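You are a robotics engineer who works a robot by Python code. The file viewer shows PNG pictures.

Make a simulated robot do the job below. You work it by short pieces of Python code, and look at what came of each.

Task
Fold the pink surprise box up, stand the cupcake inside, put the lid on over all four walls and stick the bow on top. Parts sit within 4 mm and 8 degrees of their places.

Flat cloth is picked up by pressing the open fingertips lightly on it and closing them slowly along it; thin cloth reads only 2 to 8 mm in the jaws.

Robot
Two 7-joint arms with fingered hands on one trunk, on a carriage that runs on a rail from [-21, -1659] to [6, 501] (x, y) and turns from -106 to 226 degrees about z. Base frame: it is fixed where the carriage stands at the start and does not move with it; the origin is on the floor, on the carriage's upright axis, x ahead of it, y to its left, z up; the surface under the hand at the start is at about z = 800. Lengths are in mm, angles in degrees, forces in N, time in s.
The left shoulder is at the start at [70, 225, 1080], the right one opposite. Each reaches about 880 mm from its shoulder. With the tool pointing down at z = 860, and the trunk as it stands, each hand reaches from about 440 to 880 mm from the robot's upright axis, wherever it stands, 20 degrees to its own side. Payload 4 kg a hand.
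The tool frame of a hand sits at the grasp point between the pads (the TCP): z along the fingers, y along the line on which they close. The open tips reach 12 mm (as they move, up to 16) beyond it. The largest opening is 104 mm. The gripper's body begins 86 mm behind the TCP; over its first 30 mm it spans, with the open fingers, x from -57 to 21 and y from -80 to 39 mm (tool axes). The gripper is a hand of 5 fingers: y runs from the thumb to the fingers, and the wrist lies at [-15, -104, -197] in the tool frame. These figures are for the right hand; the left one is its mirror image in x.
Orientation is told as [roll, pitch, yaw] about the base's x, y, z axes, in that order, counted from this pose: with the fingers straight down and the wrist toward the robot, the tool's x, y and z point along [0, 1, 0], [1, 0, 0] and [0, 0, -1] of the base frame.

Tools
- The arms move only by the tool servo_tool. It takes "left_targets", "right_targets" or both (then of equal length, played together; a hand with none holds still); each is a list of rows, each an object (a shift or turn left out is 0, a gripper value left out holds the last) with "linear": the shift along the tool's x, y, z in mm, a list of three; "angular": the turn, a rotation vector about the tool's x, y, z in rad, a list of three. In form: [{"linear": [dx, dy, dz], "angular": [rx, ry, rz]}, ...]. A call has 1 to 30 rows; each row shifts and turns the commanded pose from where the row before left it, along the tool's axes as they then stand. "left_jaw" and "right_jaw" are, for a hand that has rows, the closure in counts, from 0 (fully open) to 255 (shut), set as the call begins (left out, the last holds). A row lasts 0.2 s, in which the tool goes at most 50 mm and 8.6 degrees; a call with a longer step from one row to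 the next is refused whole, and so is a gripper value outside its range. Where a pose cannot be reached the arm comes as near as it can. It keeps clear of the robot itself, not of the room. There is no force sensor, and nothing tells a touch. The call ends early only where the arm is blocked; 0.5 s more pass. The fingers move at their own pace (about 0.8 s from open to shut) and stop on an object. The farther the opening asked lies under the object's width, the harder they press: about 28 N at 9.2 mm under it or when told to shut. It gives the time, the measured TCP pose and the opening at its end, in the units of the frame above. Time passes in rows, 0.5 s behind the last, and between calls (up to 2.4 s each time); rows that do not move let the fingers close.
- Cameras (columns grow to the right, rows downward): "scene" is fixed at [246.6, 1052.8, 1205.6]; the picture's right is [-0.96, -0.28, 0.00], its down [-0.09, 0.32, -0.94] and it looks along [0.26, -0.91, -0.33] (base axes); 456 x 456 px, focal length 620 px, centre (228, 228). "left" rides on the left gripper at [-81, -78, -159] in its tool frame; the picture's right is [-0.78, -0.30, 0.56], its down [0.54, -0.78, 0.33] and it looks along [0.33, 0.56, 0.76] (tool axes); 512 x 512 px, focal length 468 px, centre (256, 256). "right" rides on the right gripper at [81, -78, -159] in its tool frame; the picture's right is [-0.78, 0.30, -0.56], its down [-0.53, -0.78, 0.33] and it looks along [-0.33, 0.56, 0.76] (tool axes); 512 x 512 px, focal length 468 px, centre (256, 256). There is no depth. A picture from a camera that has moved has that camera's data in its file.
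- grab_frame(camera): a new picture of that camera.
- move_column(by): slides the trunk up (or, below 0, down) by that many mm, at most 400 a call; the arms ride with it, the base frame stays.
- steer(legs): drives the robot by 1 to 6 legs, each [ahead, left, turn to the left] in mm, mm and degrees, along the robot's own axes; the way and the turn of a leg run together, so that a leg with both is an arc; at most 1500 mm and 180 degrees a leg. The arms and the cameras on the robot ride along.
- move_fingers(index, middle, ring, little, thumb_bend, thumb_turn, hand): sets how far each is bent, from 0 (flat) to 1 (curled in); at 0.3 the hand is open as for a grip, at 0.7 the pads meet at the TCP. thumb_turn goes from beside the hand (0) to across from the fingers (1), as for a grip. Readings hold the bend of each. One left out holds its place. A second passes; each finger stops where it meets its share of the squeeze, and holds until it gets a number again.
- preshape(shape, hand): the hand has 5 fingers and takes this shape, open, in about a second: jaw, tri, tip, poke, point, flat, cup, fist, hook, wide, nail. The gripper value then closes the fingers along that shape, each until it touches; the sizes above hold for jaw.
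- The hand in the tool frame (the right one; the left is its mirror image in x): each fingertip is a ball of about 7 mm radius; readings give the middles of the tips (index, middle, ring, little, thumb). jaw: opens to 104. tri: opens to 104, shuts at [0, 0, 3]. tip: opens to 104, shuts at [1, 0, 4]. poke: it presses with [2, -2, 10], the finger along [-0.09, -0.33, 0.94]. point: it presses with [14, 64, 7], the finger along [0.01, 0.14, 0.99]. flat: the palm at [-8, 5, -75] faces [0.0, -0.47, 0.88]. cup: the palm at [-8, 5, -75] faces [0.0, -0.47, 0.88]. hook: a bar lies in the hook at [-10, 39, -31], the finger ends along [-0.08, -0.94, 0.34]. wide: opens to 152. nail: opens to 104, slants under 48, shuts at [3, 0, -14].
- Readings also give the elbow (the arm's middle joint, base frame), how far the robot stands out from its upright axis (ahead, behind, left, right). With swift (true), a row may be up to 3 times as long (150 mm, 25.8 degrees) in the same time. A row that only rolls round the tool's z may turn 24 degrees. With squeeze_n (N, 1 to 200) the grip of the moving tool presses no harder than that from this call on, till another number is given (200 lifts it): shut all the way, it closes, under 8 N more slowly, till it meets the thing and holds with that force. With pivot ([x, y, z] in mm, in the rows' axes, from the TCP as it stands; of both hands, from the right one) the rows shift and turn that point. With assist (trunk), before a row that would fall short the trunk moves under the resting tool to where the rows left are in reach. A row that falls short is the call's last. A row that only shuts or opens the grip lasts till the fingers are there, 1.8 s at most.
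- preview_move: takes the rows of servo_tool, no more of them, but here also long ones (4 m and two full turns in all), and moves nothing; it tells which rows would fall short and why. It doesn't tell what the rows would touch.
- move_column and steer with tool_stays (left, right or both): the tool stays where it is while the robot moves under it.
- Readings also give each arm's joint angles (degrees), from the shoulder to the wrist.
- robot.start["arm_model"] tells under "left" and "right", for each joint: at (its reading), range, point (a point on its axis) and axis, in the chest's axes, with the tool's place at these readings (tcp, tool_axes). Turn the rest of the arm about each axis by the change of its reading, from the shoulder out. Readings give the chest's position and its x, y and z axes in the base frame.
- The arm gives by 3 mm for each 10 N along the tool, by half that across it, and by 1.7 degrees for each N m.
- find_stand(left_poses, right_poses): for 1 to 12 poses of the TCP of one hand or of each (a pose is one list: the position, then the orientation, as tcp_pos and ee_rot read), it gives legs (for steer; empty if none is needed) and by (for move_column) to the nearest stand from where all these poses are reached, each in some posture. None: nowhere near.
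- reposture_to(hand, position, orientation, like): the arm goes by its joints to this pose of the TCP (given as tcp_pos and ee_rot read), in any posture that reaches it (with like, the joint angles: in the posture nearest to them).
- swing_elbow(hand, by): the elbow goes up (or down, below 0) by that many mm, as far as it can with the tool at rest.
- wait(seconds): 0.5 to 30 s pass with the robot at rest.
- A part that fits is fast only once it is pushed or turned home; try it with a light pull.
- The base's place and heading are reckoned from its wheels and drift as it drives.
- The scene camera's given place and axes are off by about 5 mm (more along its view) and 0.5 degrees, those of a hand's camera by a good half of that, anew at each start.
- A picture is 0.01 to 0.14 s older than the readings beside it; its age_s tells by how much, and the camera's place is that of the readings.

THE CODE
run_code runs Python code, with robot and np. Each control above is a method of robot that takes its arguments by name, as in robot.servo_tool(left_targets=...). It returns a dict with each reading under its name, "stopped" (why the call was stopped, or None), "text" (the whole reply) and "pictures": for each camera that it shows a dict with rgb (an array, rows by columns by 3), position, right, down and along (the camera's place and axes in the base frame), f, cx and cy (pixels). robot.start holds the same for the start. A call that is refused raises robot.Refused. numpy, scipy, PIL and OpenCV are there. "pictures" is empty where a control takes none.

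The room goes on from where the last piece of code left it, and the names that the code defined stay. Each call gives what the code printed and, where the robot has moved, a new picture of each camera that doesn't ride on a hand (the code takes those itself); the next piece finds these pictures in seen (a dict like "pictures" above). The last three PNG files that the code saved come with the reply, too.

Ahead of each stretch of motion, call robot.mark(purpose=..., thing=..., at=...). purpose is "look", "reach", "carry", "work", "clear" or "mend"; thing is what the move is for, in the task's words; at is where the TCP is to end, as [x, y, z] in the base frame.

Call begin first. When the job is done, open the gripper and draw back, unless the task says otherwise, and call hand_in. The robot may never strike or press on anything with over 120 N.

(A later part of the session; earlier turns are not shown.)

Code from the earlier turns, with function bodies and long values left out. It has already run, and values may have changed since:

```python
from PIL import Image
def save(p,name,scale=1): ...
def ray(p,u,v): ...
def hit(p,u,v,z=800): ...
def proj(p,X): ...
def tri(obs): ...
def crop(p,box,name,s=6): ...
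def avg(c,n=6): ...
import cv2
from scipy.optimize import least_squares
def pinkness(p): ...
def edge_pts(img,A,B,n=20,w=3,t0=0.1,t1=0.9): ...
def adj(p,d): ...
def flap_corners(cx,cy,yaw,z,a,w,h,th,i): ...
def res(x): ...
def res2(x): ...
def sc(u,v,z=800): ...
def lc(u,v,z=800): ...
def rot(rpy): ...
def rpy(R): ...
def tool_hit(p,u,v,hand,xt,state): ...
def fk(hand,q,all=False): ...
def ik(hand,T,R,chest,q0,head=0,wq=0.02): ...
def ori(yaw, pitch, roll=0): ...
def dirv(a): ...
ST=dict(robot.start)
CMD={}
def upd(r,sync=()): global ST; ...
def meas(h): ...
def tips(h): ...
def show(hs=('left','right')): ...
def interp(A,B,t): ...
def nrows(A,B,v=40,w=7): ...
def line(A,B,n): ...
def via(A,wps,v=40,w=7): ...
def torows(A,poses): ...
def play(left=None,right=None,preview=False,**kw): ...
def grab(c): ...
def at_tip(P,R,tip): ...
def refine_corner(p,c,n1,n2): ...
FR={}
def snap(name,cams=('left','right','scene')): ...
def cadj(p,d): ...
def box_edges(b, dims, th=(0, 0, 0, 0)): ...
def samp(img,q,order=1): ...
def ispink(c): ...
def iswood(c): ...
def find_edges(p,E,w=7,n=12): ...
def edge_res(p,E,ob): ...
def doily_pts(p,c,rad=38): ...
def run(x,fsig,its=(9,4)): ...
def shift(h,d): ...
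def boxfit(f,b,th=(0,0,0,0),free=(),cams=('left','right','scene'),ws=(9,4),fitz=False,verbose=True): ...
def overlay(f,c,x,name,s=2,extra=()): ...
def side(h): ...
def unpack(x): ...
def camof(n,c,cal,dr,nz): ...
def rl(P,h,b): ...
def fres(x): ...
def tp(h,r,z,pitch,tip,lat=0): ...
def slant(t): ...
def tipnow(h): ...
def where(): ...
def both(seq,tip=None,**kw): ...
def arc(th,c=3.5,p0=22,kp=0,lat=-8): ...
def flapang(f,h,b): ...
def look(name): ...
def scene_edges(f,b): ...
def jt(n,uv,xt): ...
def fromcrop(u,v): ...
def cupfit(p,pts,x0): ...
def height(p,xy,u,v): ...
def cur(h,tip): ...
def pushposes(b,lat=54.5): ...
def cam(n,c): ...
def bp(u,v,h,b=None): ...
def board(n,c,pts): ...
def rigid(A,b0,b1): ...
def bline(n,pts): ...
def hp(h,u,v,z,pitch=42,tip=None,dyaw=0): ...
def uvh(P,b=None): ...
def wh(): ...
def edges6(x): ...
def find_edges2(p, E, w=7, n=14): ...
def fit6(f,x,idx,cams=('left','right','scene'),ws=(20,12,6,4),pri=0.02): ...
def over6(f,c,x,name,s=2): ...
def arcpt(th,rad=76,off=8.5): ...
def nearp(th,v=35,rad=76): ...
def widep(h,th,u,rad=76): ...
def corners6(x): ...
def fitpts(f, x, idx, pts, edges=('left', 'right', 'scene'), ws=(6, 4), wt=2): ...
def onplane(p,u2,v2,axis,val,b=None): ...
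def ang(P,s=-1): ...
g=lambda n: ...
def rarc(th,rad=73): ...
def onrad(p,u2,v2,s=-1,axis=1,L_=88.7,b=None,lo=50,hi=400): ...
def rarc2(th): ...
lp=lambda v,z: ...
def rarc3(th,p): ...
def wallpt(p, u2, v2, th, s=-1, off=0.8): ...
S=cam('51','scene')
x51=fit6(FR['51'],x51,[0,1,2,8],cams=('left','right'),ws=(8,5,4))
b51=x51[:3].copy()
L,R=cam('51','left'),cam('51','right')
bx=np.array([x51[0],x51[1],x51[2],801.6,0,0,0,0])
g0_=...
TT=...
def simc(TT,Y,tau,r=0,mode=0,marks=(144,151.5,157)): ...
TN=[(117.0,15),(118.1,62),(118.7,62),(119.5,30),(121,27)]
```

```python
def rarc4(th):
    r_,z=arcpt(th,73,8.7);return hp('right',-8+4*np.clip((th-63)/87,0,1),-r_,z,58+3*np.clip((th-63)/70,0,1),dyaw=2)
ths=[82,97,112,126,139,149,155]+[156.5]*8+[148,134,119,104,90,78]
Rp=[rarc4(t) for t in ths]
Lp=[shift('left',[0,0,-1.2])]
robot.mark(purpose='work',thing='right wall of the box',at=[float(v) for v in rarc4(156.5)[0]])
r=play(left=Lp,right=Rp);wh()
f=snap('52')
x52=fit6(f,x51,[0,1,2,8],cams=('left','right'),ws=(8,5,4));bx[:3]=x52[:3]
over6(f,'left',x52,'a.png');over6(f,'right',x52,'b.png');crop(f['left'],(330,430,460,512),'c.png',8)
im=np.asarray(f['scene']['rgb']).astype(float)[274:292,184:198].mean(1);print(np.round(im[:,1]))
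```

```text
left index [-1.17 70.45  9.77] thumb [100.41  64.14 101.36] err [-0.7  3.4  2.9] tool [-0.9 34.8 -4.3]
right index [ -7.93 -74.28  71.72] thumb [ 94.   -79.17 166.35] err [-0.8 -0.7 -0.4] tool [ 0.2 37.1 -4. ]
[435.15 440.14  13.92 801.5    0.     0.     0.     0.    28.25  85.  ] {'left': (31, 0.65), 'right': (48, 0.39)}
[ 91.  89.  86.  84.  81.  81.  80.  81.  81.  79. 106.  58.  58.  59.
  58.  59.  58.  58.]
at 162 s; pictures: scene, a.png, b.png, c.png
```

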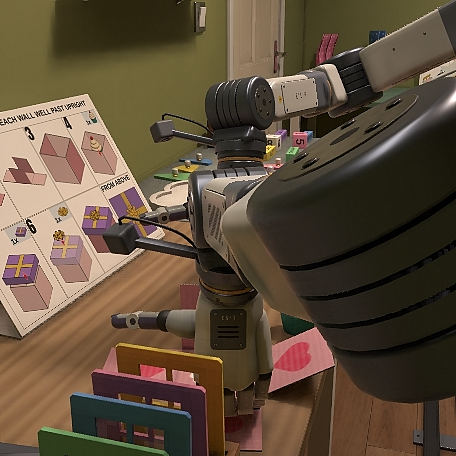

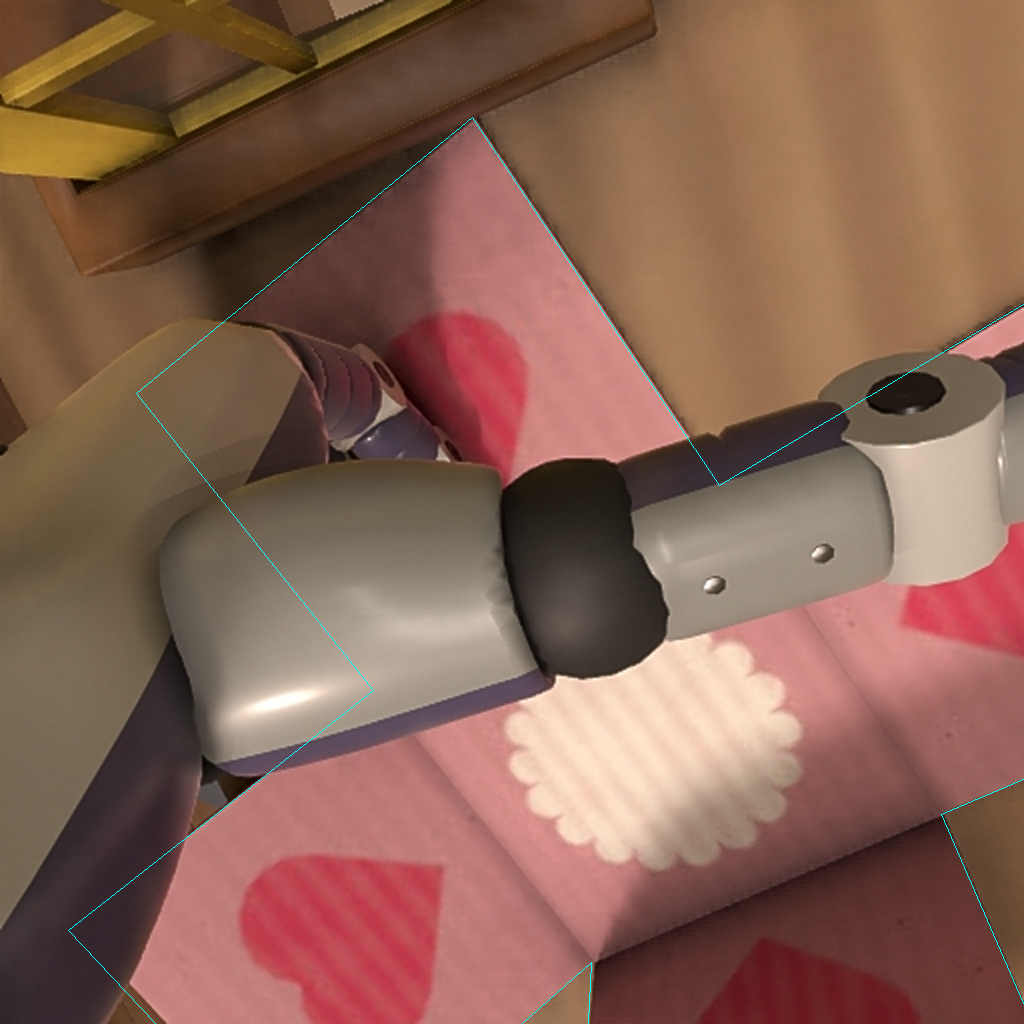

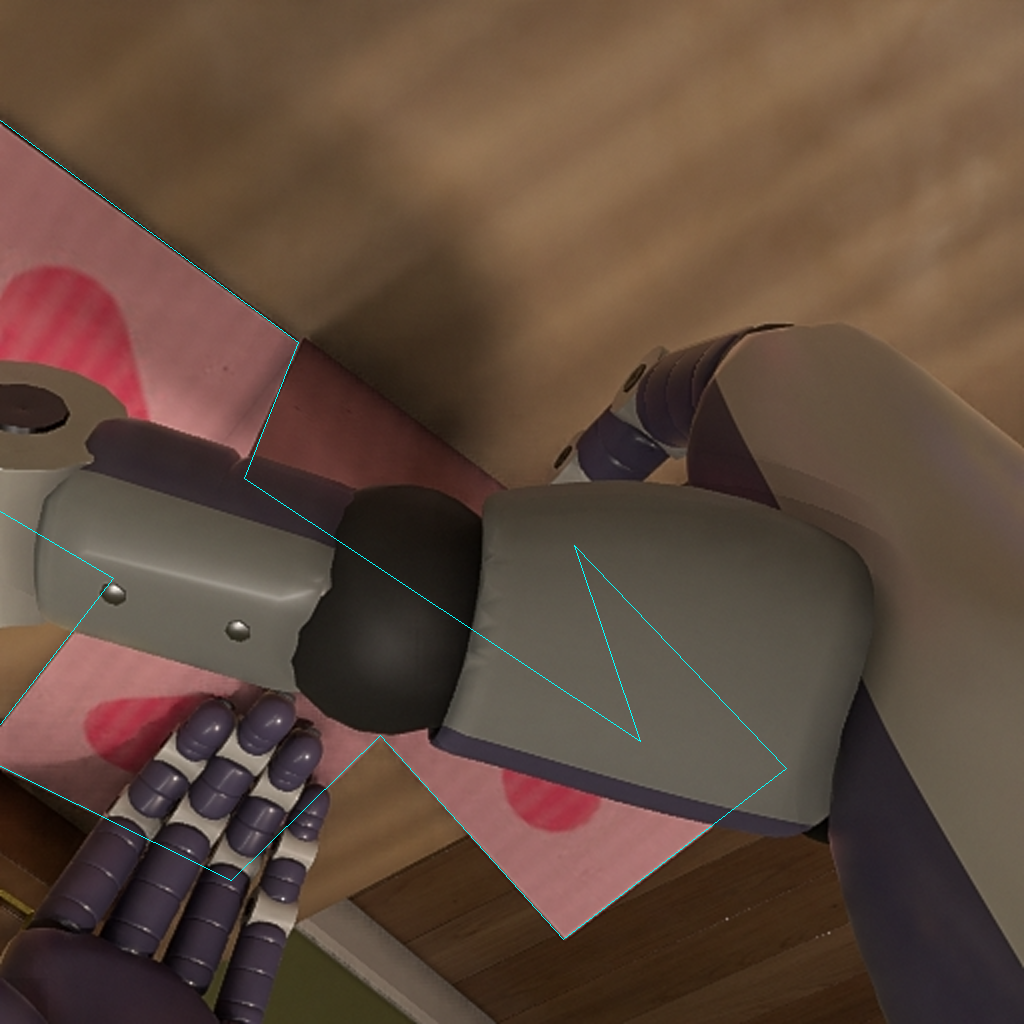

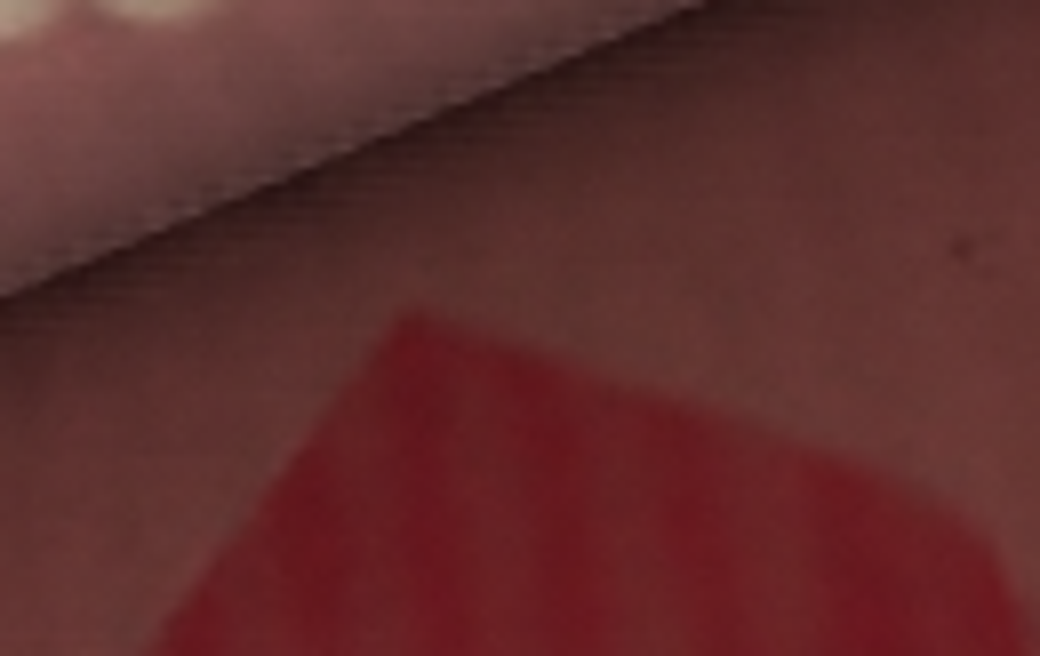

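```python
for th in(80,85,88,90): print(th,wallpt(cam('52','left'),763,937,th))
for th in(84,86,88,90):
    t=np.radians(th);print(th,proj(S,bp(50,-49.6-88.7*np.cos(t),0.8+88.7*np.sin(t))))
ims=[np.asarray(FR[n]['scene']['rgb']).astype(np.uint8)[275:295,176:202] for n in('49','43','51','52')]
Image.fromarray(cv2.resize(np.hstack(ims),None,fx=14,fy=14,interpolation=cv2.INTER_NEAREST)).save('a.png')
crop(FR['52']['right'],(105,160,185,245),'b.png',10)
for n in('49','48','43','51','52'):
    im=np.asarray(FR[n]['scene']['rgb']).astype(float)[276:290,183:197].mean(1);print(n,np.round((im[:,0]-im[:,1])),np.round(im[:,2]-.5*im[:,1]))
```

```text
80 (np.float64(-0.11326170979646122), np.float64(13.003842978969523))
85 (np.float64(0.3888217494398276), np.float64(14.138693208820866))
88 (np.float64(0.7344500968215613), np.float64(14.96835944154953))
90 (np.float64(0.988115490313433), np.float64(15.598186505000836))
84 [180.51 283.88]
86 [180.22 284.71]
88 [179.93 285.64]
90 [179.64 286.65]
49 [35. 36. 40. 47. 50. 48. 39. 24. 14. 10. 10. 10.  9.  9.] [17. 18. 21. 45. 30. 34. 25. 60. 53. 50. 49. 47. 45. 43.]
48 [34. 34. 33. 34. 37. 41. 37. 24. 14. 11. 10. 10. 10.  9.] [17. 17. 17. 23. 27. 25. 19. 61. 54. 50. 48. 47. 45. 43.]
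43 [33. 32. 31. 31. 32. 37. 38. 30. 18. 11. 10. 10.  9.  9.] [17. 16. 15. 16. 21. 27. 21. 43. 57. 50. 48. 47. 45. 43.]
51 [34. 33. 32. 32. 31. 31. 36. 45. 50. 51. 51. 51. 51. 51.] [17. 16. 15. 15. 15. 17. 23. 35. 24. 28. 27. 27. 27. 27.]
52 [34. 33. 32. 32. 32. 32. 32. 31. 35. 44. 50. 51. 51. 51.] [16. 16. 15. 15. 15. 15. 16. 19. 38. 21. 24. 25. 25. 25.]
at 162 s; pictures: a.png, b.png
```

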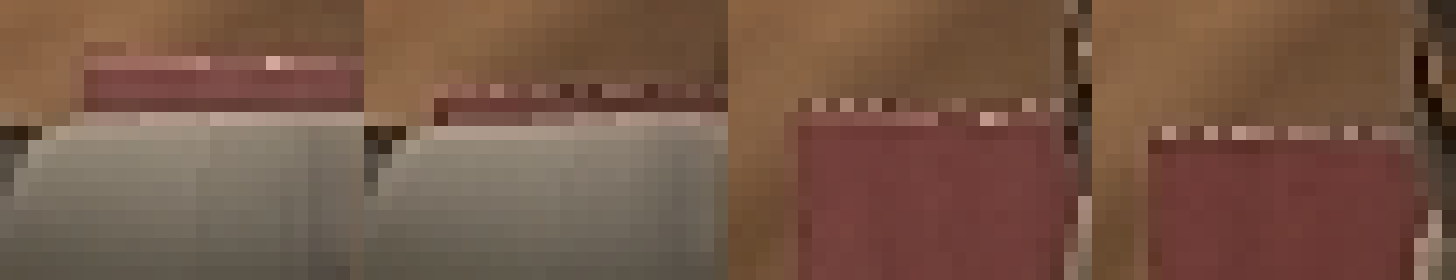

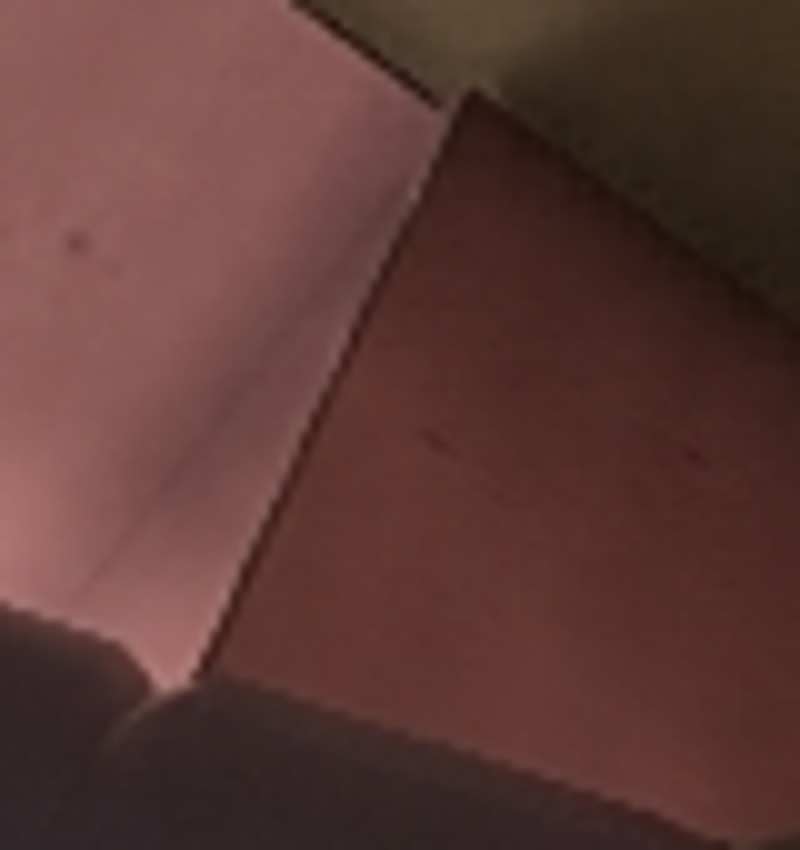

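```python
ths=[92,107,122,136,147,154]+[156.5]*7+[148,134,119,104,90,76]
Rp=[rarc4(t) for t in ths]
robot.mark(purpose='work',thing='right wall of the box',at=[float(v) for v in rarc4(156.5)[0]])
r=play(right=Rp);wh()
f=snap('53')
x53=fit6(f,x52,[0,1,2,8],cams=('left','right'),ws=(8,5,4));bx[:3]=x53[:3]
crop(f['left'],(330,430,460,512),'c.png',8)
ims=[np.asarray(FR[n]['scene']['rgb']).astype(np.uint8)[275:295,176:202] for n in('43','51','52','53')]
Image.fromarray(cv2.resize(np.hstack(ims),None,fx=14,fy=14,interpolation=cv2.INTER_NEAREST)).save('a.png')
for th in(86,88,90,92):
    t=np.radians(th);print(th,proj(S,bp(50,-49.6-88.7*np.cos(t),0.8+88.7*np.sin(t))))
for n in('51','52','53'):
    im=np.asarray(FR[n]['scene']['rgb']).astype(float)[276:290,183:197].mean(1);print(n,np.round((im[:,0]-im[:,1])),np.round(im[:,2]-.5*im[:,1]))
```

```text
left index [ 0.1  70.24 10.11] thumb [100.62  62.94 102.74] err [-0.   1.9  4.4] tool [-2.1 36.2 -4.1]
right index [ -9.37 -75.18  73.8 ] thumb [ 92.57 -80.73 168.39] err [-2.1  0.6  2.7] tool [ 0.2 37.1 -4. ]
[434.27 439.8   13.52 801.5    0.     0.     0.     0.    25.45  85.  ] {'left': (28, 0.47), 'right': (49, 0.61)}
86 [181.32 284.57]
88 [181.02 285.5 ]
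90 [180.72 286.51]
92 [180.42 287.61]
51 [34. 33. 32. 32. 31. 31. 36. 45. 50. 51. 51. 51. 51. 51.] [17. 16. 15. 15. 15. 17. 23. 35. 24. 28. 27. 27. 27. 27.]
52 [34. 33. 32. 32. 32. 32. 32. 31. 35. 44. 50. 51. 51. 51.] [16. 16. 15. 15. 15. 15. 16. 19. 38. 21. 24. 25. 25. 25.]
53 [34. 33. 32. 32. 31. 31. 31. 31. 31. 35. 44. 50. 51. 51.] [16. 16. 15. 15. 15. 15. 15. 16. 19. 37. 19. 23. 23. 23.]
at 167 s; pictures: scene, c.png, a.png
```

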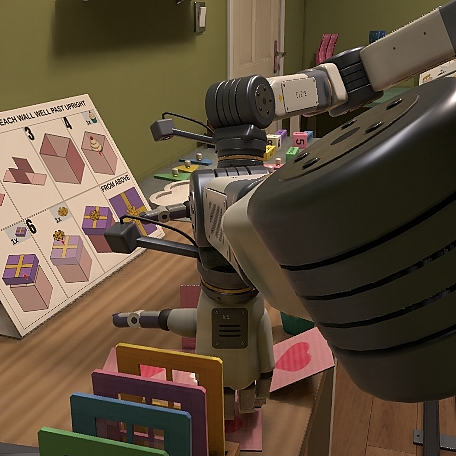

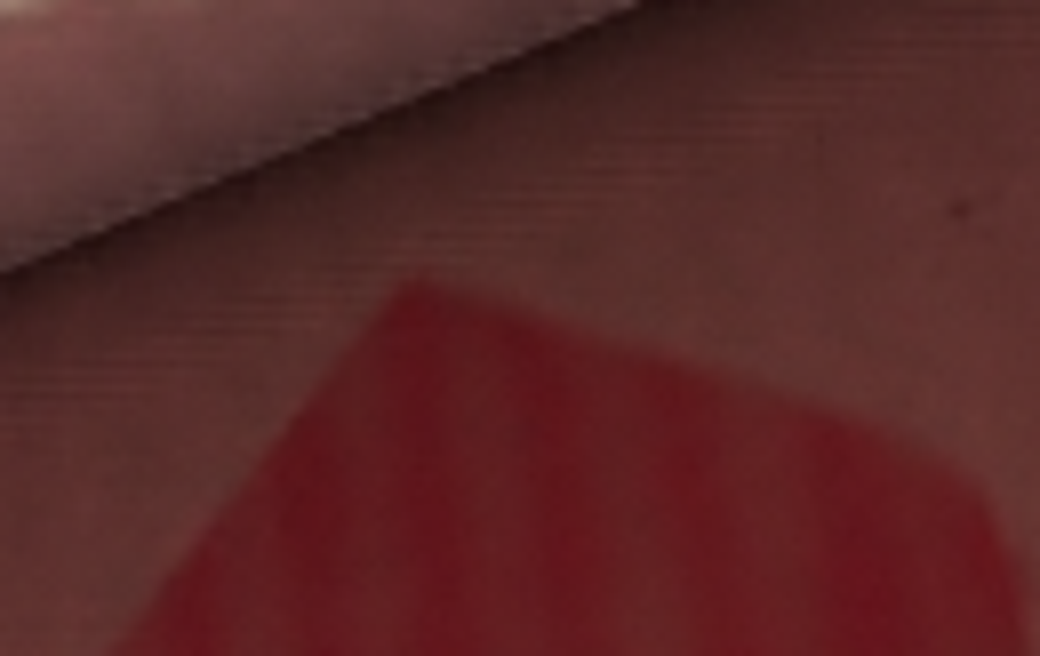

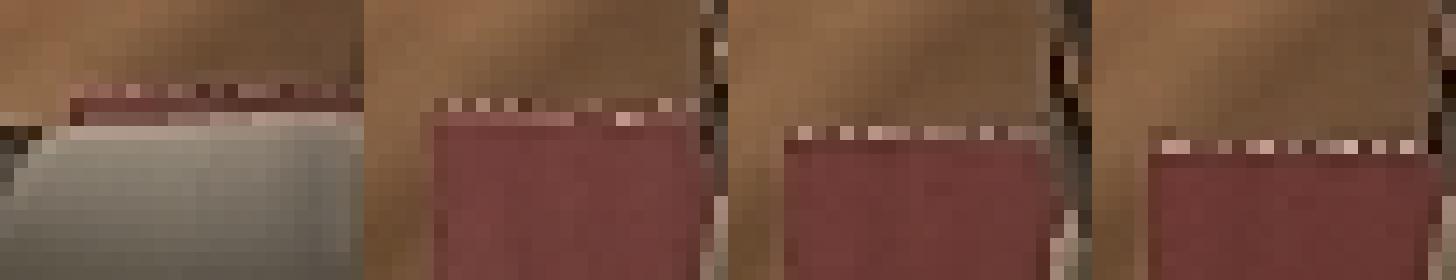

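```python
b0=bx[:3].copy();b1=np.array([528.,398.,b0[2]])
def bmid(t):
    c=(1-t)**2*b0[:2]+2*t*(1-t)*np.array([500,432.])+t*t*b1[:2];return np.array([c[0],c[1],b0[2]])
ts=[.05,.16,.3,.45,.6,.74,.86,.95,1]
robot.mark(purpose='carry',thing='pink box',at=[float(v) for v in rigid(CMD['left'],b0,b1)[0]])
upd(robot.move_fingers(hand='right',index=0.3))
OT=np.array([6,59,3.])
Rend=hp('right',-8,-76,46,55,tip=OT)
Lp=[rigid(CMD['left'],b0,bmid(t)) for t in ts]
Rp=[rigid(interp(CMD['right'],Rend,min(1,t*1.5)),b0,bmid(t)) for t in ts]
play(left=Lp,right=Rp,preview=True)
r=play(left=Lp,right=Rp)
bx[:3]=b1;wh();print(ST['right_bend'],ST['left_fingertips'])
f=snap('54');x54=np.array([*b1,801.5,0,0,0,0,27.3,89.7])
over6(f,'left',x54,'a.png');over6(f,'right',x54,'b.png')
```

```text
every row is in reach
left fingertips at the last pose, as now bent (base frame): [[512.0, 464.0, 806.0], [503.0, 447.0, 809.0], [485.0, 447.0, 809.0], [466.0, 460.0, 809.0], [610.0, 483.0, 897.0]]
right fingertips at the last pose, as now bent (base frame): [[534.0, 335.0, 863.0], [524.0, 314.0, 927.0], [510.0, 305.0, 935.0], [500.0, 299.0, 938.0], [630.0, 349.0, 963.0]]
left index [-1.67 72.37  8.5 ] thumb [100.61  66.56 101.17] err [-0.8  4.6  3.2] tool [-0.7 36.1 -3.4]
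right index [ -7.07 -75.59  47.61] thumb [ 89.07 -71.64 163.62] err [ 1.  -0.2  0.9] tool [ 6.1 58.1  3.2]
[0.31, 0.93, 0.95, 0.96, 0.34, 0.16] [[-0.7, 36.1, -3.4], [12.3, 23.2, 2.7], [28.1, 26.1, 0.5], [42.9, 39.0, -12.1], [-102.4, -38.3, -60.0]]
at 170 s; pictures: scene, a.png, b.png
```

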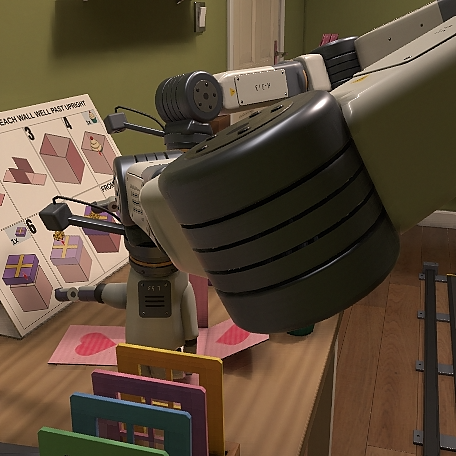

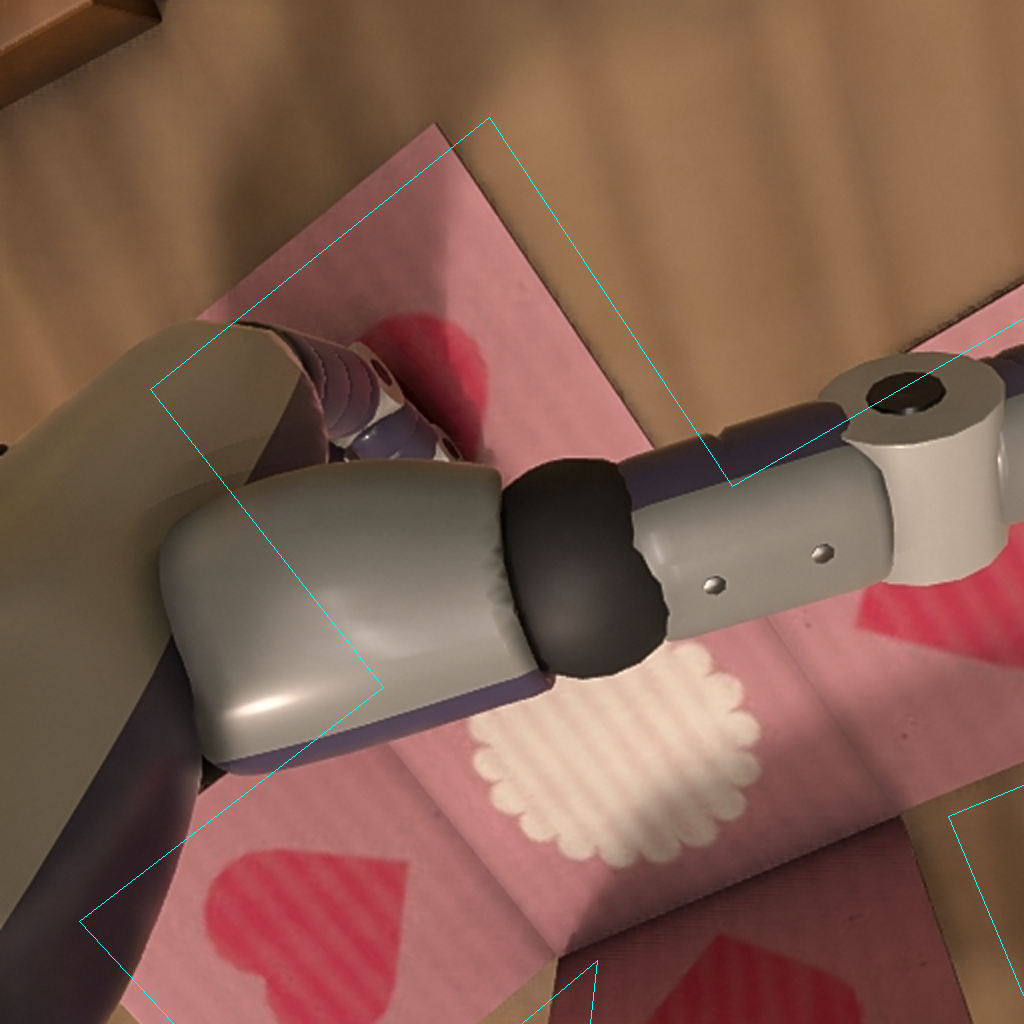

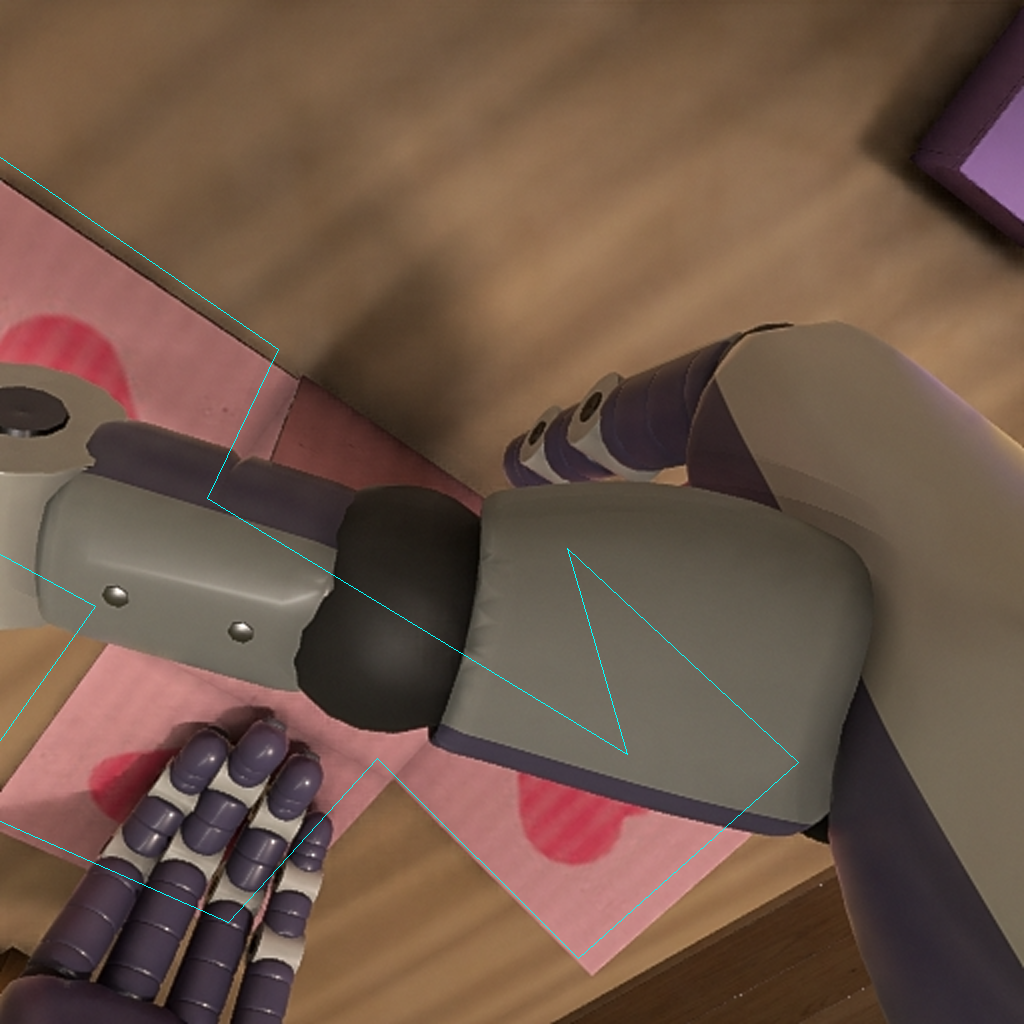

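```python
DIMS=np.array([50.,48.6,139.2,139.2])
x54=fitpts(FR['54'],x54,[0,1,2],[('left',1,1,435,123),('left',3,3,903,816),('left',2,3,557,957),('right',2,1,592,974)],edges=('left','right'))
bx[:3]=x54[:3];wh()
def tiltball(de,ph,r0=42):
    d=np.radians(de);a=np.radians(ph+de);r_=r0-7*(a-np.pi/2)
    H=np.array([49.4-98.8*np.cos(d),.8+98.8*np.sin(d)]);e=np.array([-np.cos(a),np.sin(a)]);n=np.array([-np.sin(a),-np.cos(a)])
    return H+r_*e+7.8*n
def tp(de,ph,u=-2):
    v,z=tiltball(de,ph);return hp('right',u,v,z,55,tip=OT,dyaw=-2)
seq=[(0,84),(0,94),(1,104),(3,112),(7,117),(13,119),(20,119),(27,118),(33,117),(37,116),(39,116)]
Rp=[tp(*s) for s in seq];print([np.round(tiltball(*s)) for s in seq])
robot.mark(purpose='work',thing='left wall of the box',at=[float(v) for v in Rp[-1][0]])
r=play(right=Rp);wh()
f=snap('55');save(f['left'],'a.png',2);save(f['right'],'b.png',2)
```

```text
[517.5  400.93  13.69 801.5    0.     0.     0.     0.    27.3   89.7 ] [ 1.27  3.05 -1.41 -0.48  0.66  1.05 -1.12  1.42]
left index [ 8.05 67.04  8.5 ] thumb [110.31  60.94 101.17] err [-0.8  4.6  3.2] tool [-0.7 36.1 -3.4]
right index [  2.23 -80.9   47.61] thumb [ 98.38 -77.22 163.62] err [ 1.  -0.2  0.9] tool [ 6.1 58.1  3.2]
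[array([-62.,  42.]), array([-54.,  43.]), array([-47.,  43.]), array([-40.,  45.]), array([-34.,  49.]), array([-28.,  56.]), array([-21.,  64.]), array([-14.,  72.]), array([-7., 79.]), array([-2., 83.]), array([ 0., 84.])]
left index [ 8.17 66.66  8.45] thumb [110.32  60.85 101.26] err [-0.6  4.2  3.2] tool [-0.7 36.1 -3.4]
right index [-2.37  2.59 86.94] thumb [ 95.01   1.2  201.78] err [-0.  -0.3  0.8] tool [ 5.5 56.1  4.3]
at 173 s; pictures: scene, a.png, b.png
```

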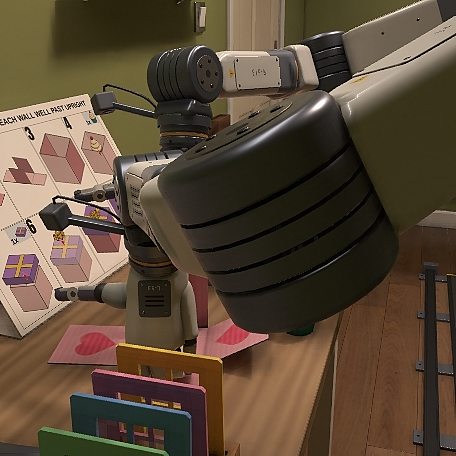

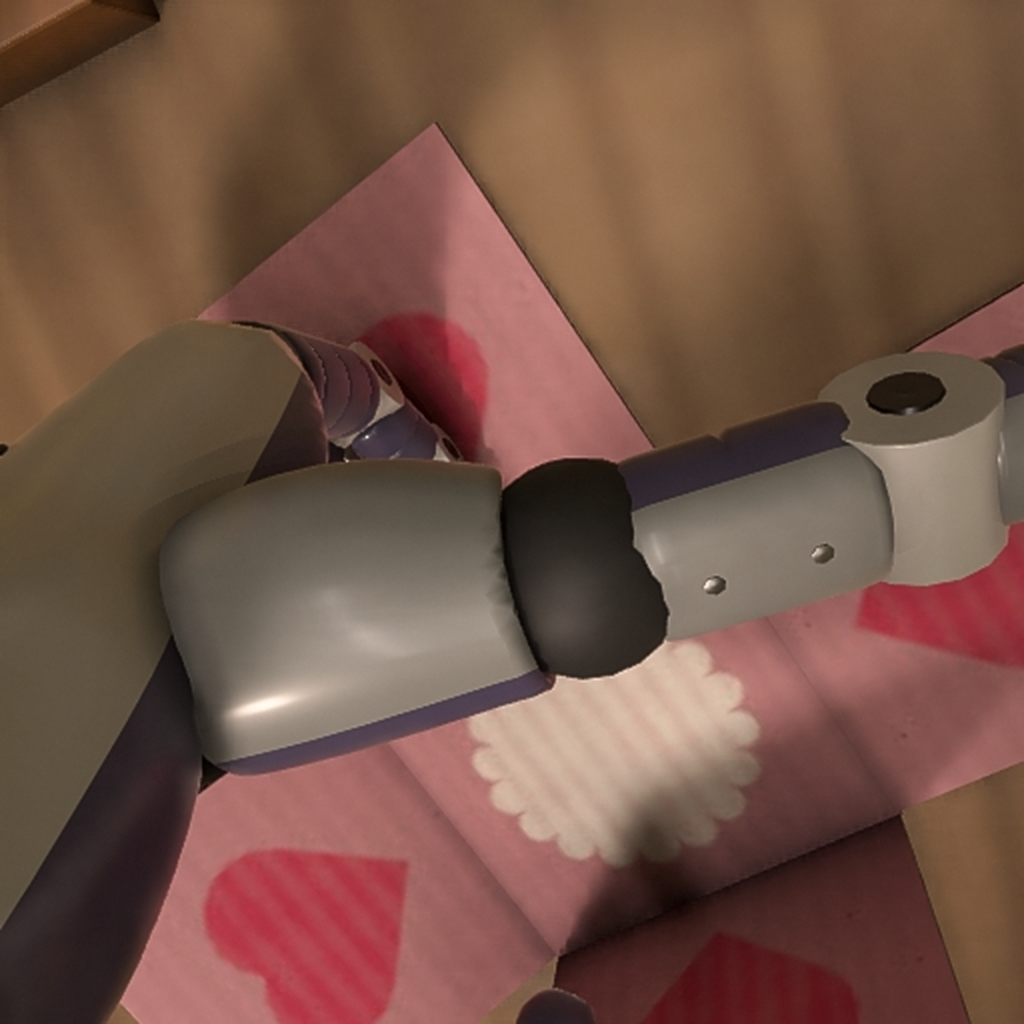

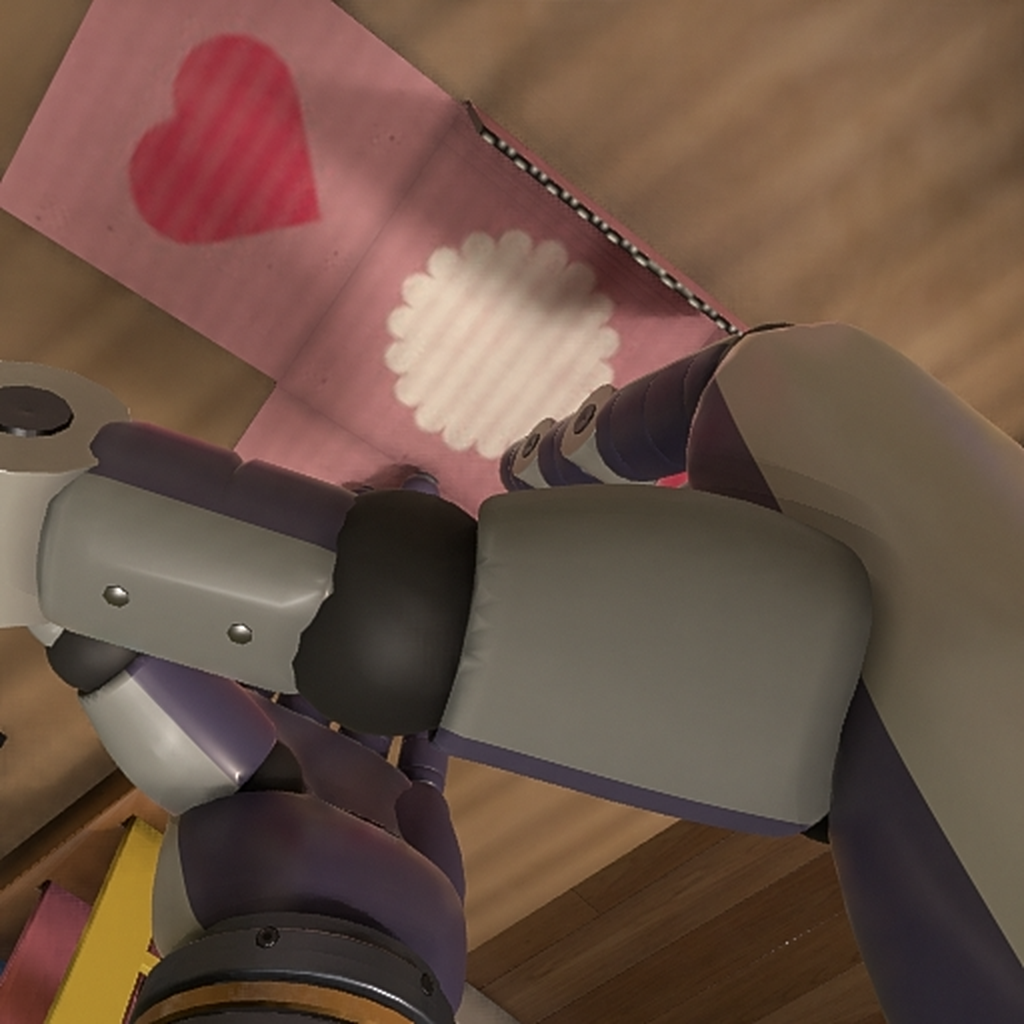

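```python
HT=np.array([6,24,4.])
b0=bx[:3].copy();b1=b0+[14,-2,0]
robot.mark(purpose='mend',thing='left wall of the box',at=[float(v) for v in hp('right',-92,-68,12,50,tip=HT,dyaw=20)[0]+[14,-2,0]])
upd(robot.move_fingers(hand='right',index=0.58))
Lp=line(CMD['left'],shift('left',[16,-3,0]),4)
bx[:3]=b1
Rp=via(CMD['right'],[hp('right',-25,-30,116,54,tip=HT,dyaw=3),hp('right',-62,-64,104,52,tip=HT,dyaw=12),hp('right',-85,-74,65,50,tip=HT,dyaw=18),(*hp('right',-90,-72,28,50,tip=HT,dyaw=20),22),(*hp('right',-92,-68,13,50,tip=HT,dyaw=20),10)],v=32)
print(len(Rp));play(left=Lp,right=Rp,preview=True)
r=play(left=Lp,right=Rp);wh();print(ST['right_bend'],[np.round(t) for t in tips('right')])
f=snap('56');x56=fit6(f,np.r_[b1,x54[3:]],[0,1,2,8],cams=('left','right'),ws=(12,8,5,4))
over6(f,'left',x56,'a.png');over6(f,'right',x56,'b.png')
```

```text
10
every row is in reach
left fingertips at the last pose, as now bent (base frame): [[526.0, 462.0, 805.0], [518.0, 444.0, 809.0], [501.0, 444.0, 809.0], [482.0, 457.0, 809.0], [626.0, 480.0, 897.0]]
right fingertips at the last pose, as now bent (base frame): [[463.0, 306.0, 801.0], [457.0, 285.0, 868.0], [446.0, 272.0, 876.0], [439.0, 264.0, 880.0], [542.0, 357.0, 903.0]]
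left index [ 6.92 62.24  8.95] thumb [110.35  57.88 100.38] err [-2.3  2.1  2.5] tool [ 0.5 34.7 -3.8]
right index [-92.22 -67.9   15.63] thumb [  0.65 -42.44 104.58] err [-0.3  0.8  2. ] tool [ 5.8 24.   3.1]
[0.57, 0.93, 0.95, 0.96, 0.34, 0.16] [array([458., 311., 816.]), array([457., 286., 869.]), array([446., 273., 877.]), array([439., 264., 881.]), array([542., 358., 905.])]
[532.23 395.26  13.63 801.5    0.     0.     0.     0.    26.41  89.7 ] {'left': (32, 0.61), 'right': (21, 0.6)}
at 177 s; pictures: scene, a.png, b.png
```

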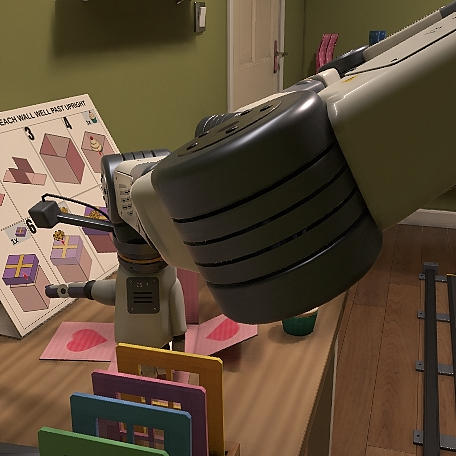

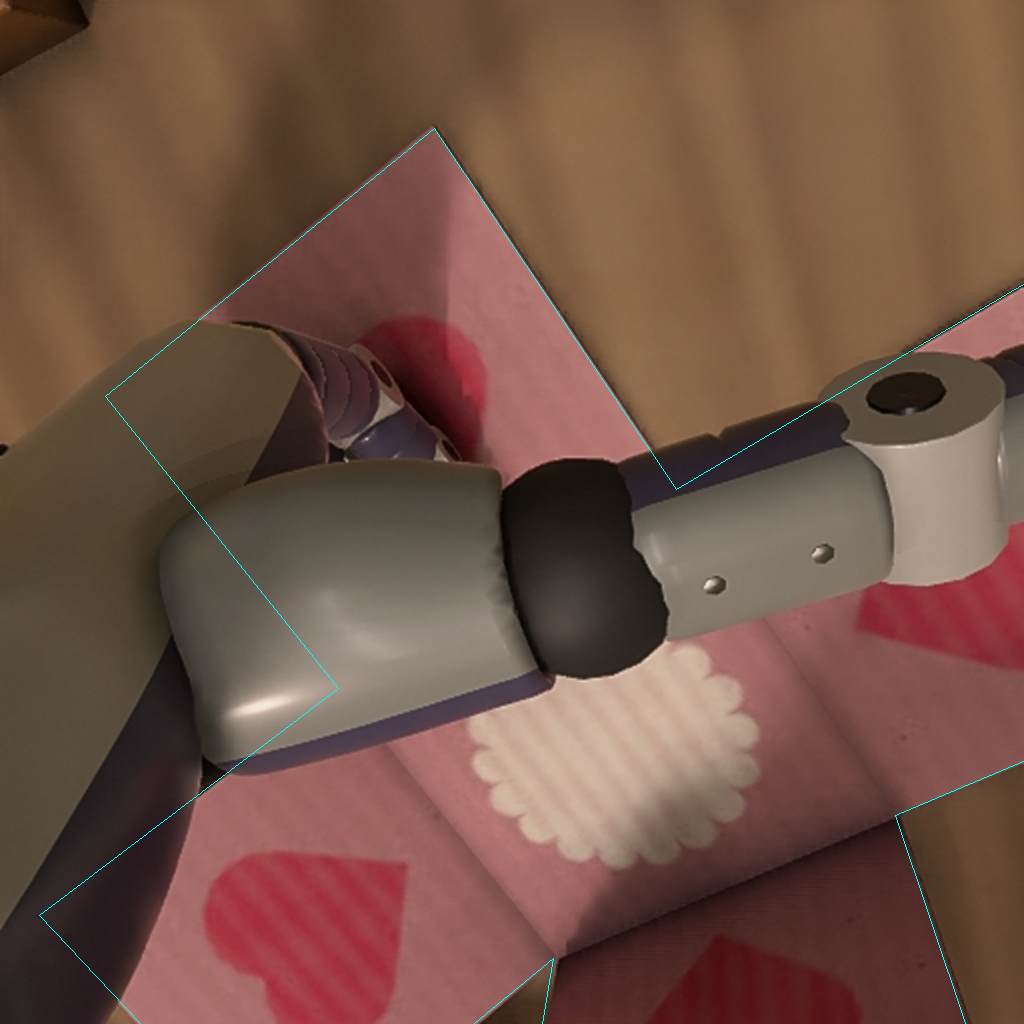

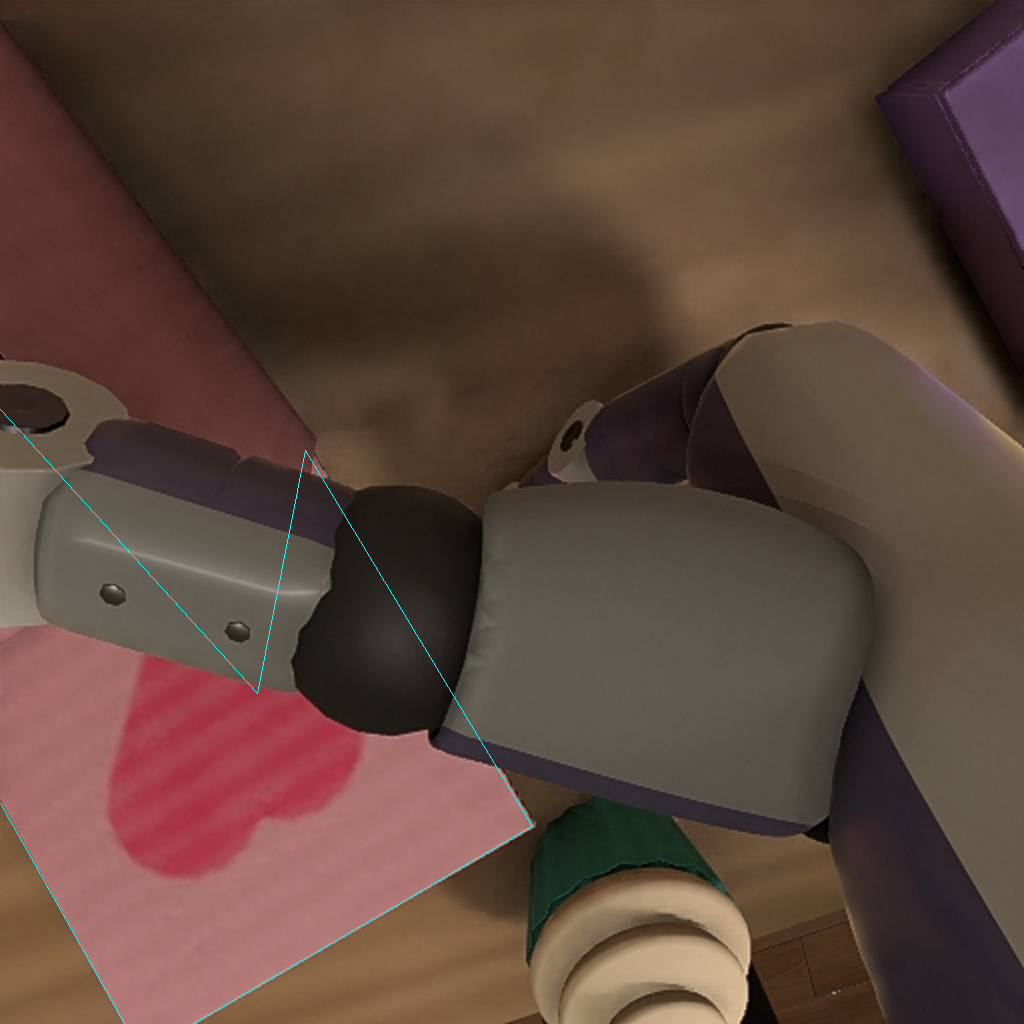

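```python
bx[:3]=x56[:3]
def nhook(de,thn,v=-29,rad=47):
    t=np.radians(thn);u=-49.4-rad*np.cos(t)-7.8*np.sin(t);z=rad*np.sin(t)-7.8*np.cos(t);d=np.radians(de);w=49.4-v
    return u,49.4-w*np.cos(d)+z*np.sin(d),.8+w*np.sin(d)+z*np.cos(d)
def nh(de,thn): return hp('right',*nhook(de,thn),50,tip=HT,dyaw=20)
seq=[(0,28),(3,35),(9,40),(16,43),(24,46),(31,48),(37,49),(41,50)]
print([np.round(nhook(*s)) for s in seq])
Rp=[hp('right',-94,-58,11,50,tip=HT,dyaw=20),hp('right',-94.5,-42,10.5,50,tip=HT,dyaw=20),hp('right',-95,-31,11,50,tip=HT,dyaw=20)]+[nh(*s) for s in seq]
robot.mark(purpose='work',thing='left wall of the box',at=[float(v) for v in Rp[-1][0]])
r=play(right=Rp);wh()
f=snap('57');save(f['left'],'a.png',2);save(f['right'],'b.png',2)
```

```text
[array([-95., -29.,  16.]), array([-92., -28.,  25.]), array([-90., -24.,  37.]), array([-89., -19.,  48.]), array([-88., -11.,  59.]), array([-87.,  -3.,  67.]), array([-86.,   5.,  72.]), array([-86.,  11.,  76.])]
left index [ 7.26 65.88  9.  ] thumb [110.59  61.23 100.53] err [-2.1  1.9  2.5] tool [ 0.5 34.7 -3.8]
right index [-88.     7.24  76.93] thumb [  7.51  34.57 167.47] err [ 0.1 -1.   2.4] tool [ 2.8 25.7  3.7]
at 179 s; pictures: scene, a.png, b.png
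```

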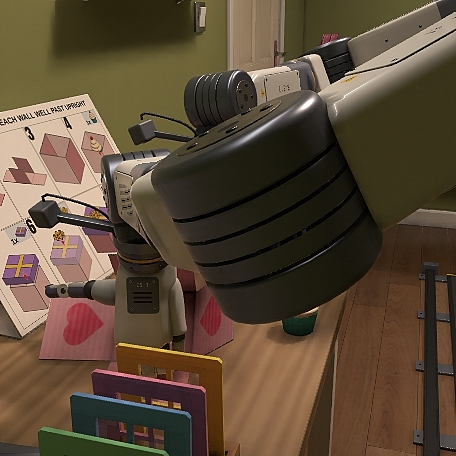

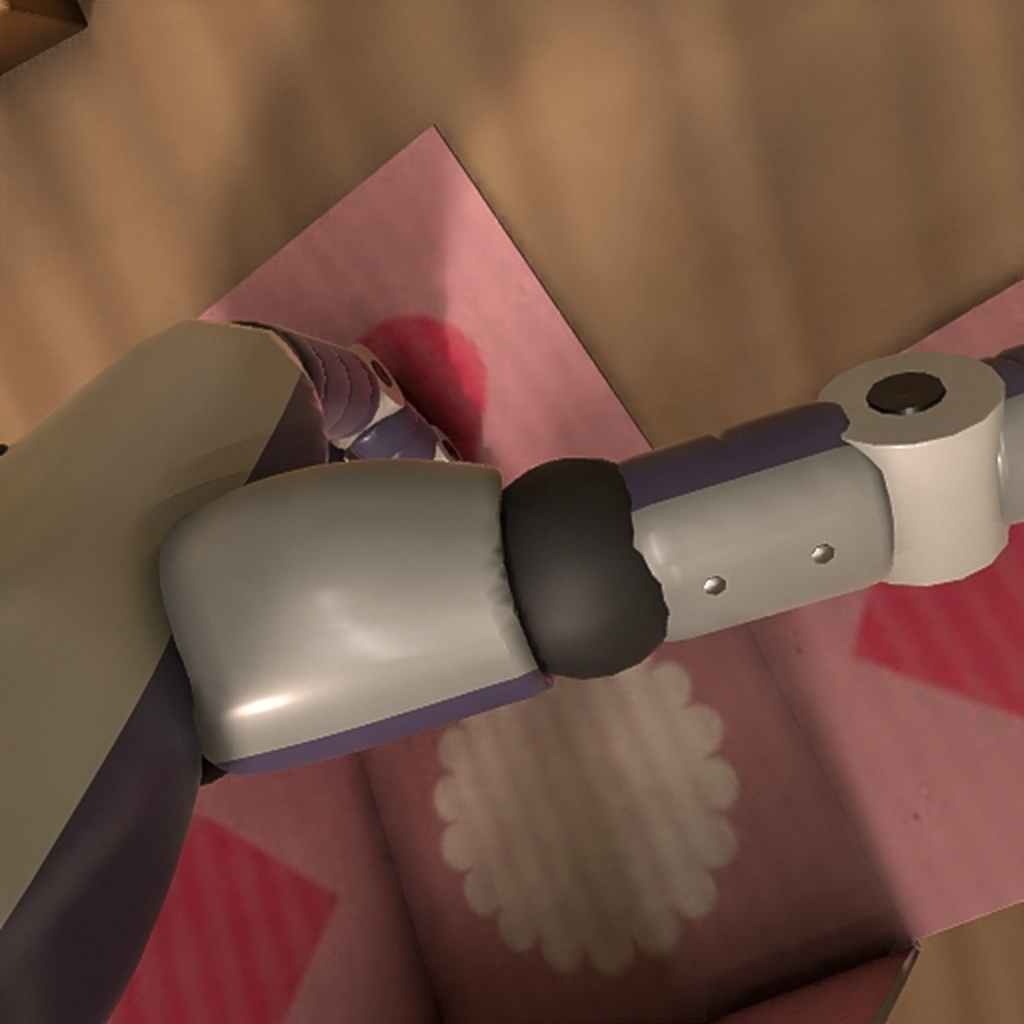

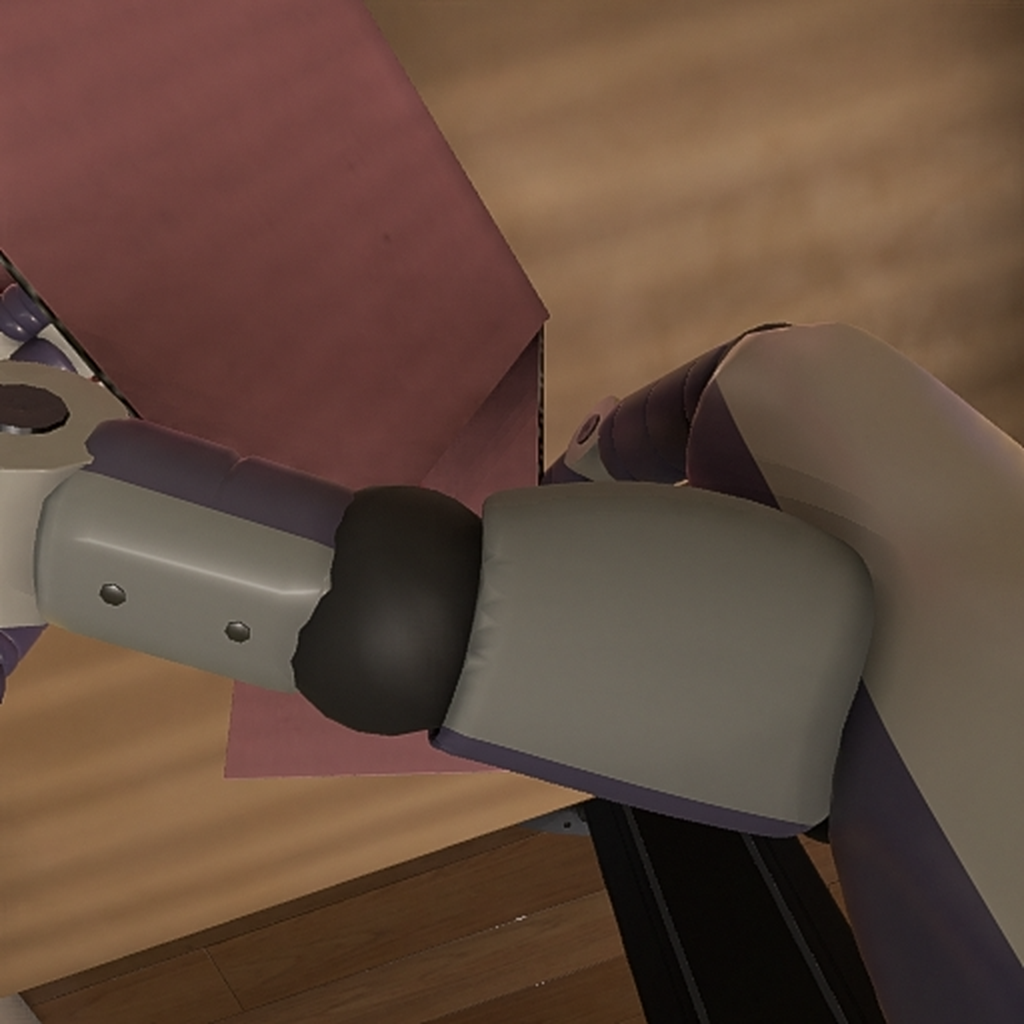

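```python
L,R,S=cam('57','left'),cam('57','right'),cam('57','scene')
def tl(P,de):
    d=np.radians(de);w=49.4-P[1];z=P[2]-.8;return bp(P[0],49.4-w*np.cos(d)+z*np.sin(d),.8+w*np.sin(d)+z*np.cos(d))
def res(x):
    de,tn=x;t=np.radians(tn)
    return np.r_[proj(L,tl([50,-48.6,1.6],de))-[459,470],proj(R,tl([-50,-50,0],de))-[274,159],proj(R,tl([-49.4-89.8*np.cos(t),48.6,.8+89.8*np.sin(t)],de))-[113,388.5],proj(S,tl([139.2,-48.6,1.6],de))-[51,297]]
s=least_squares(res,[35,45]);print(s.x,np.round(s.fun,1))
```

```text
[34.9  53.84] [-3.2  0.3  0.5 -2.  -0.1  1.8  4.6 -6.1]
at 179 s; pictures: none, as the robot has not moved
```

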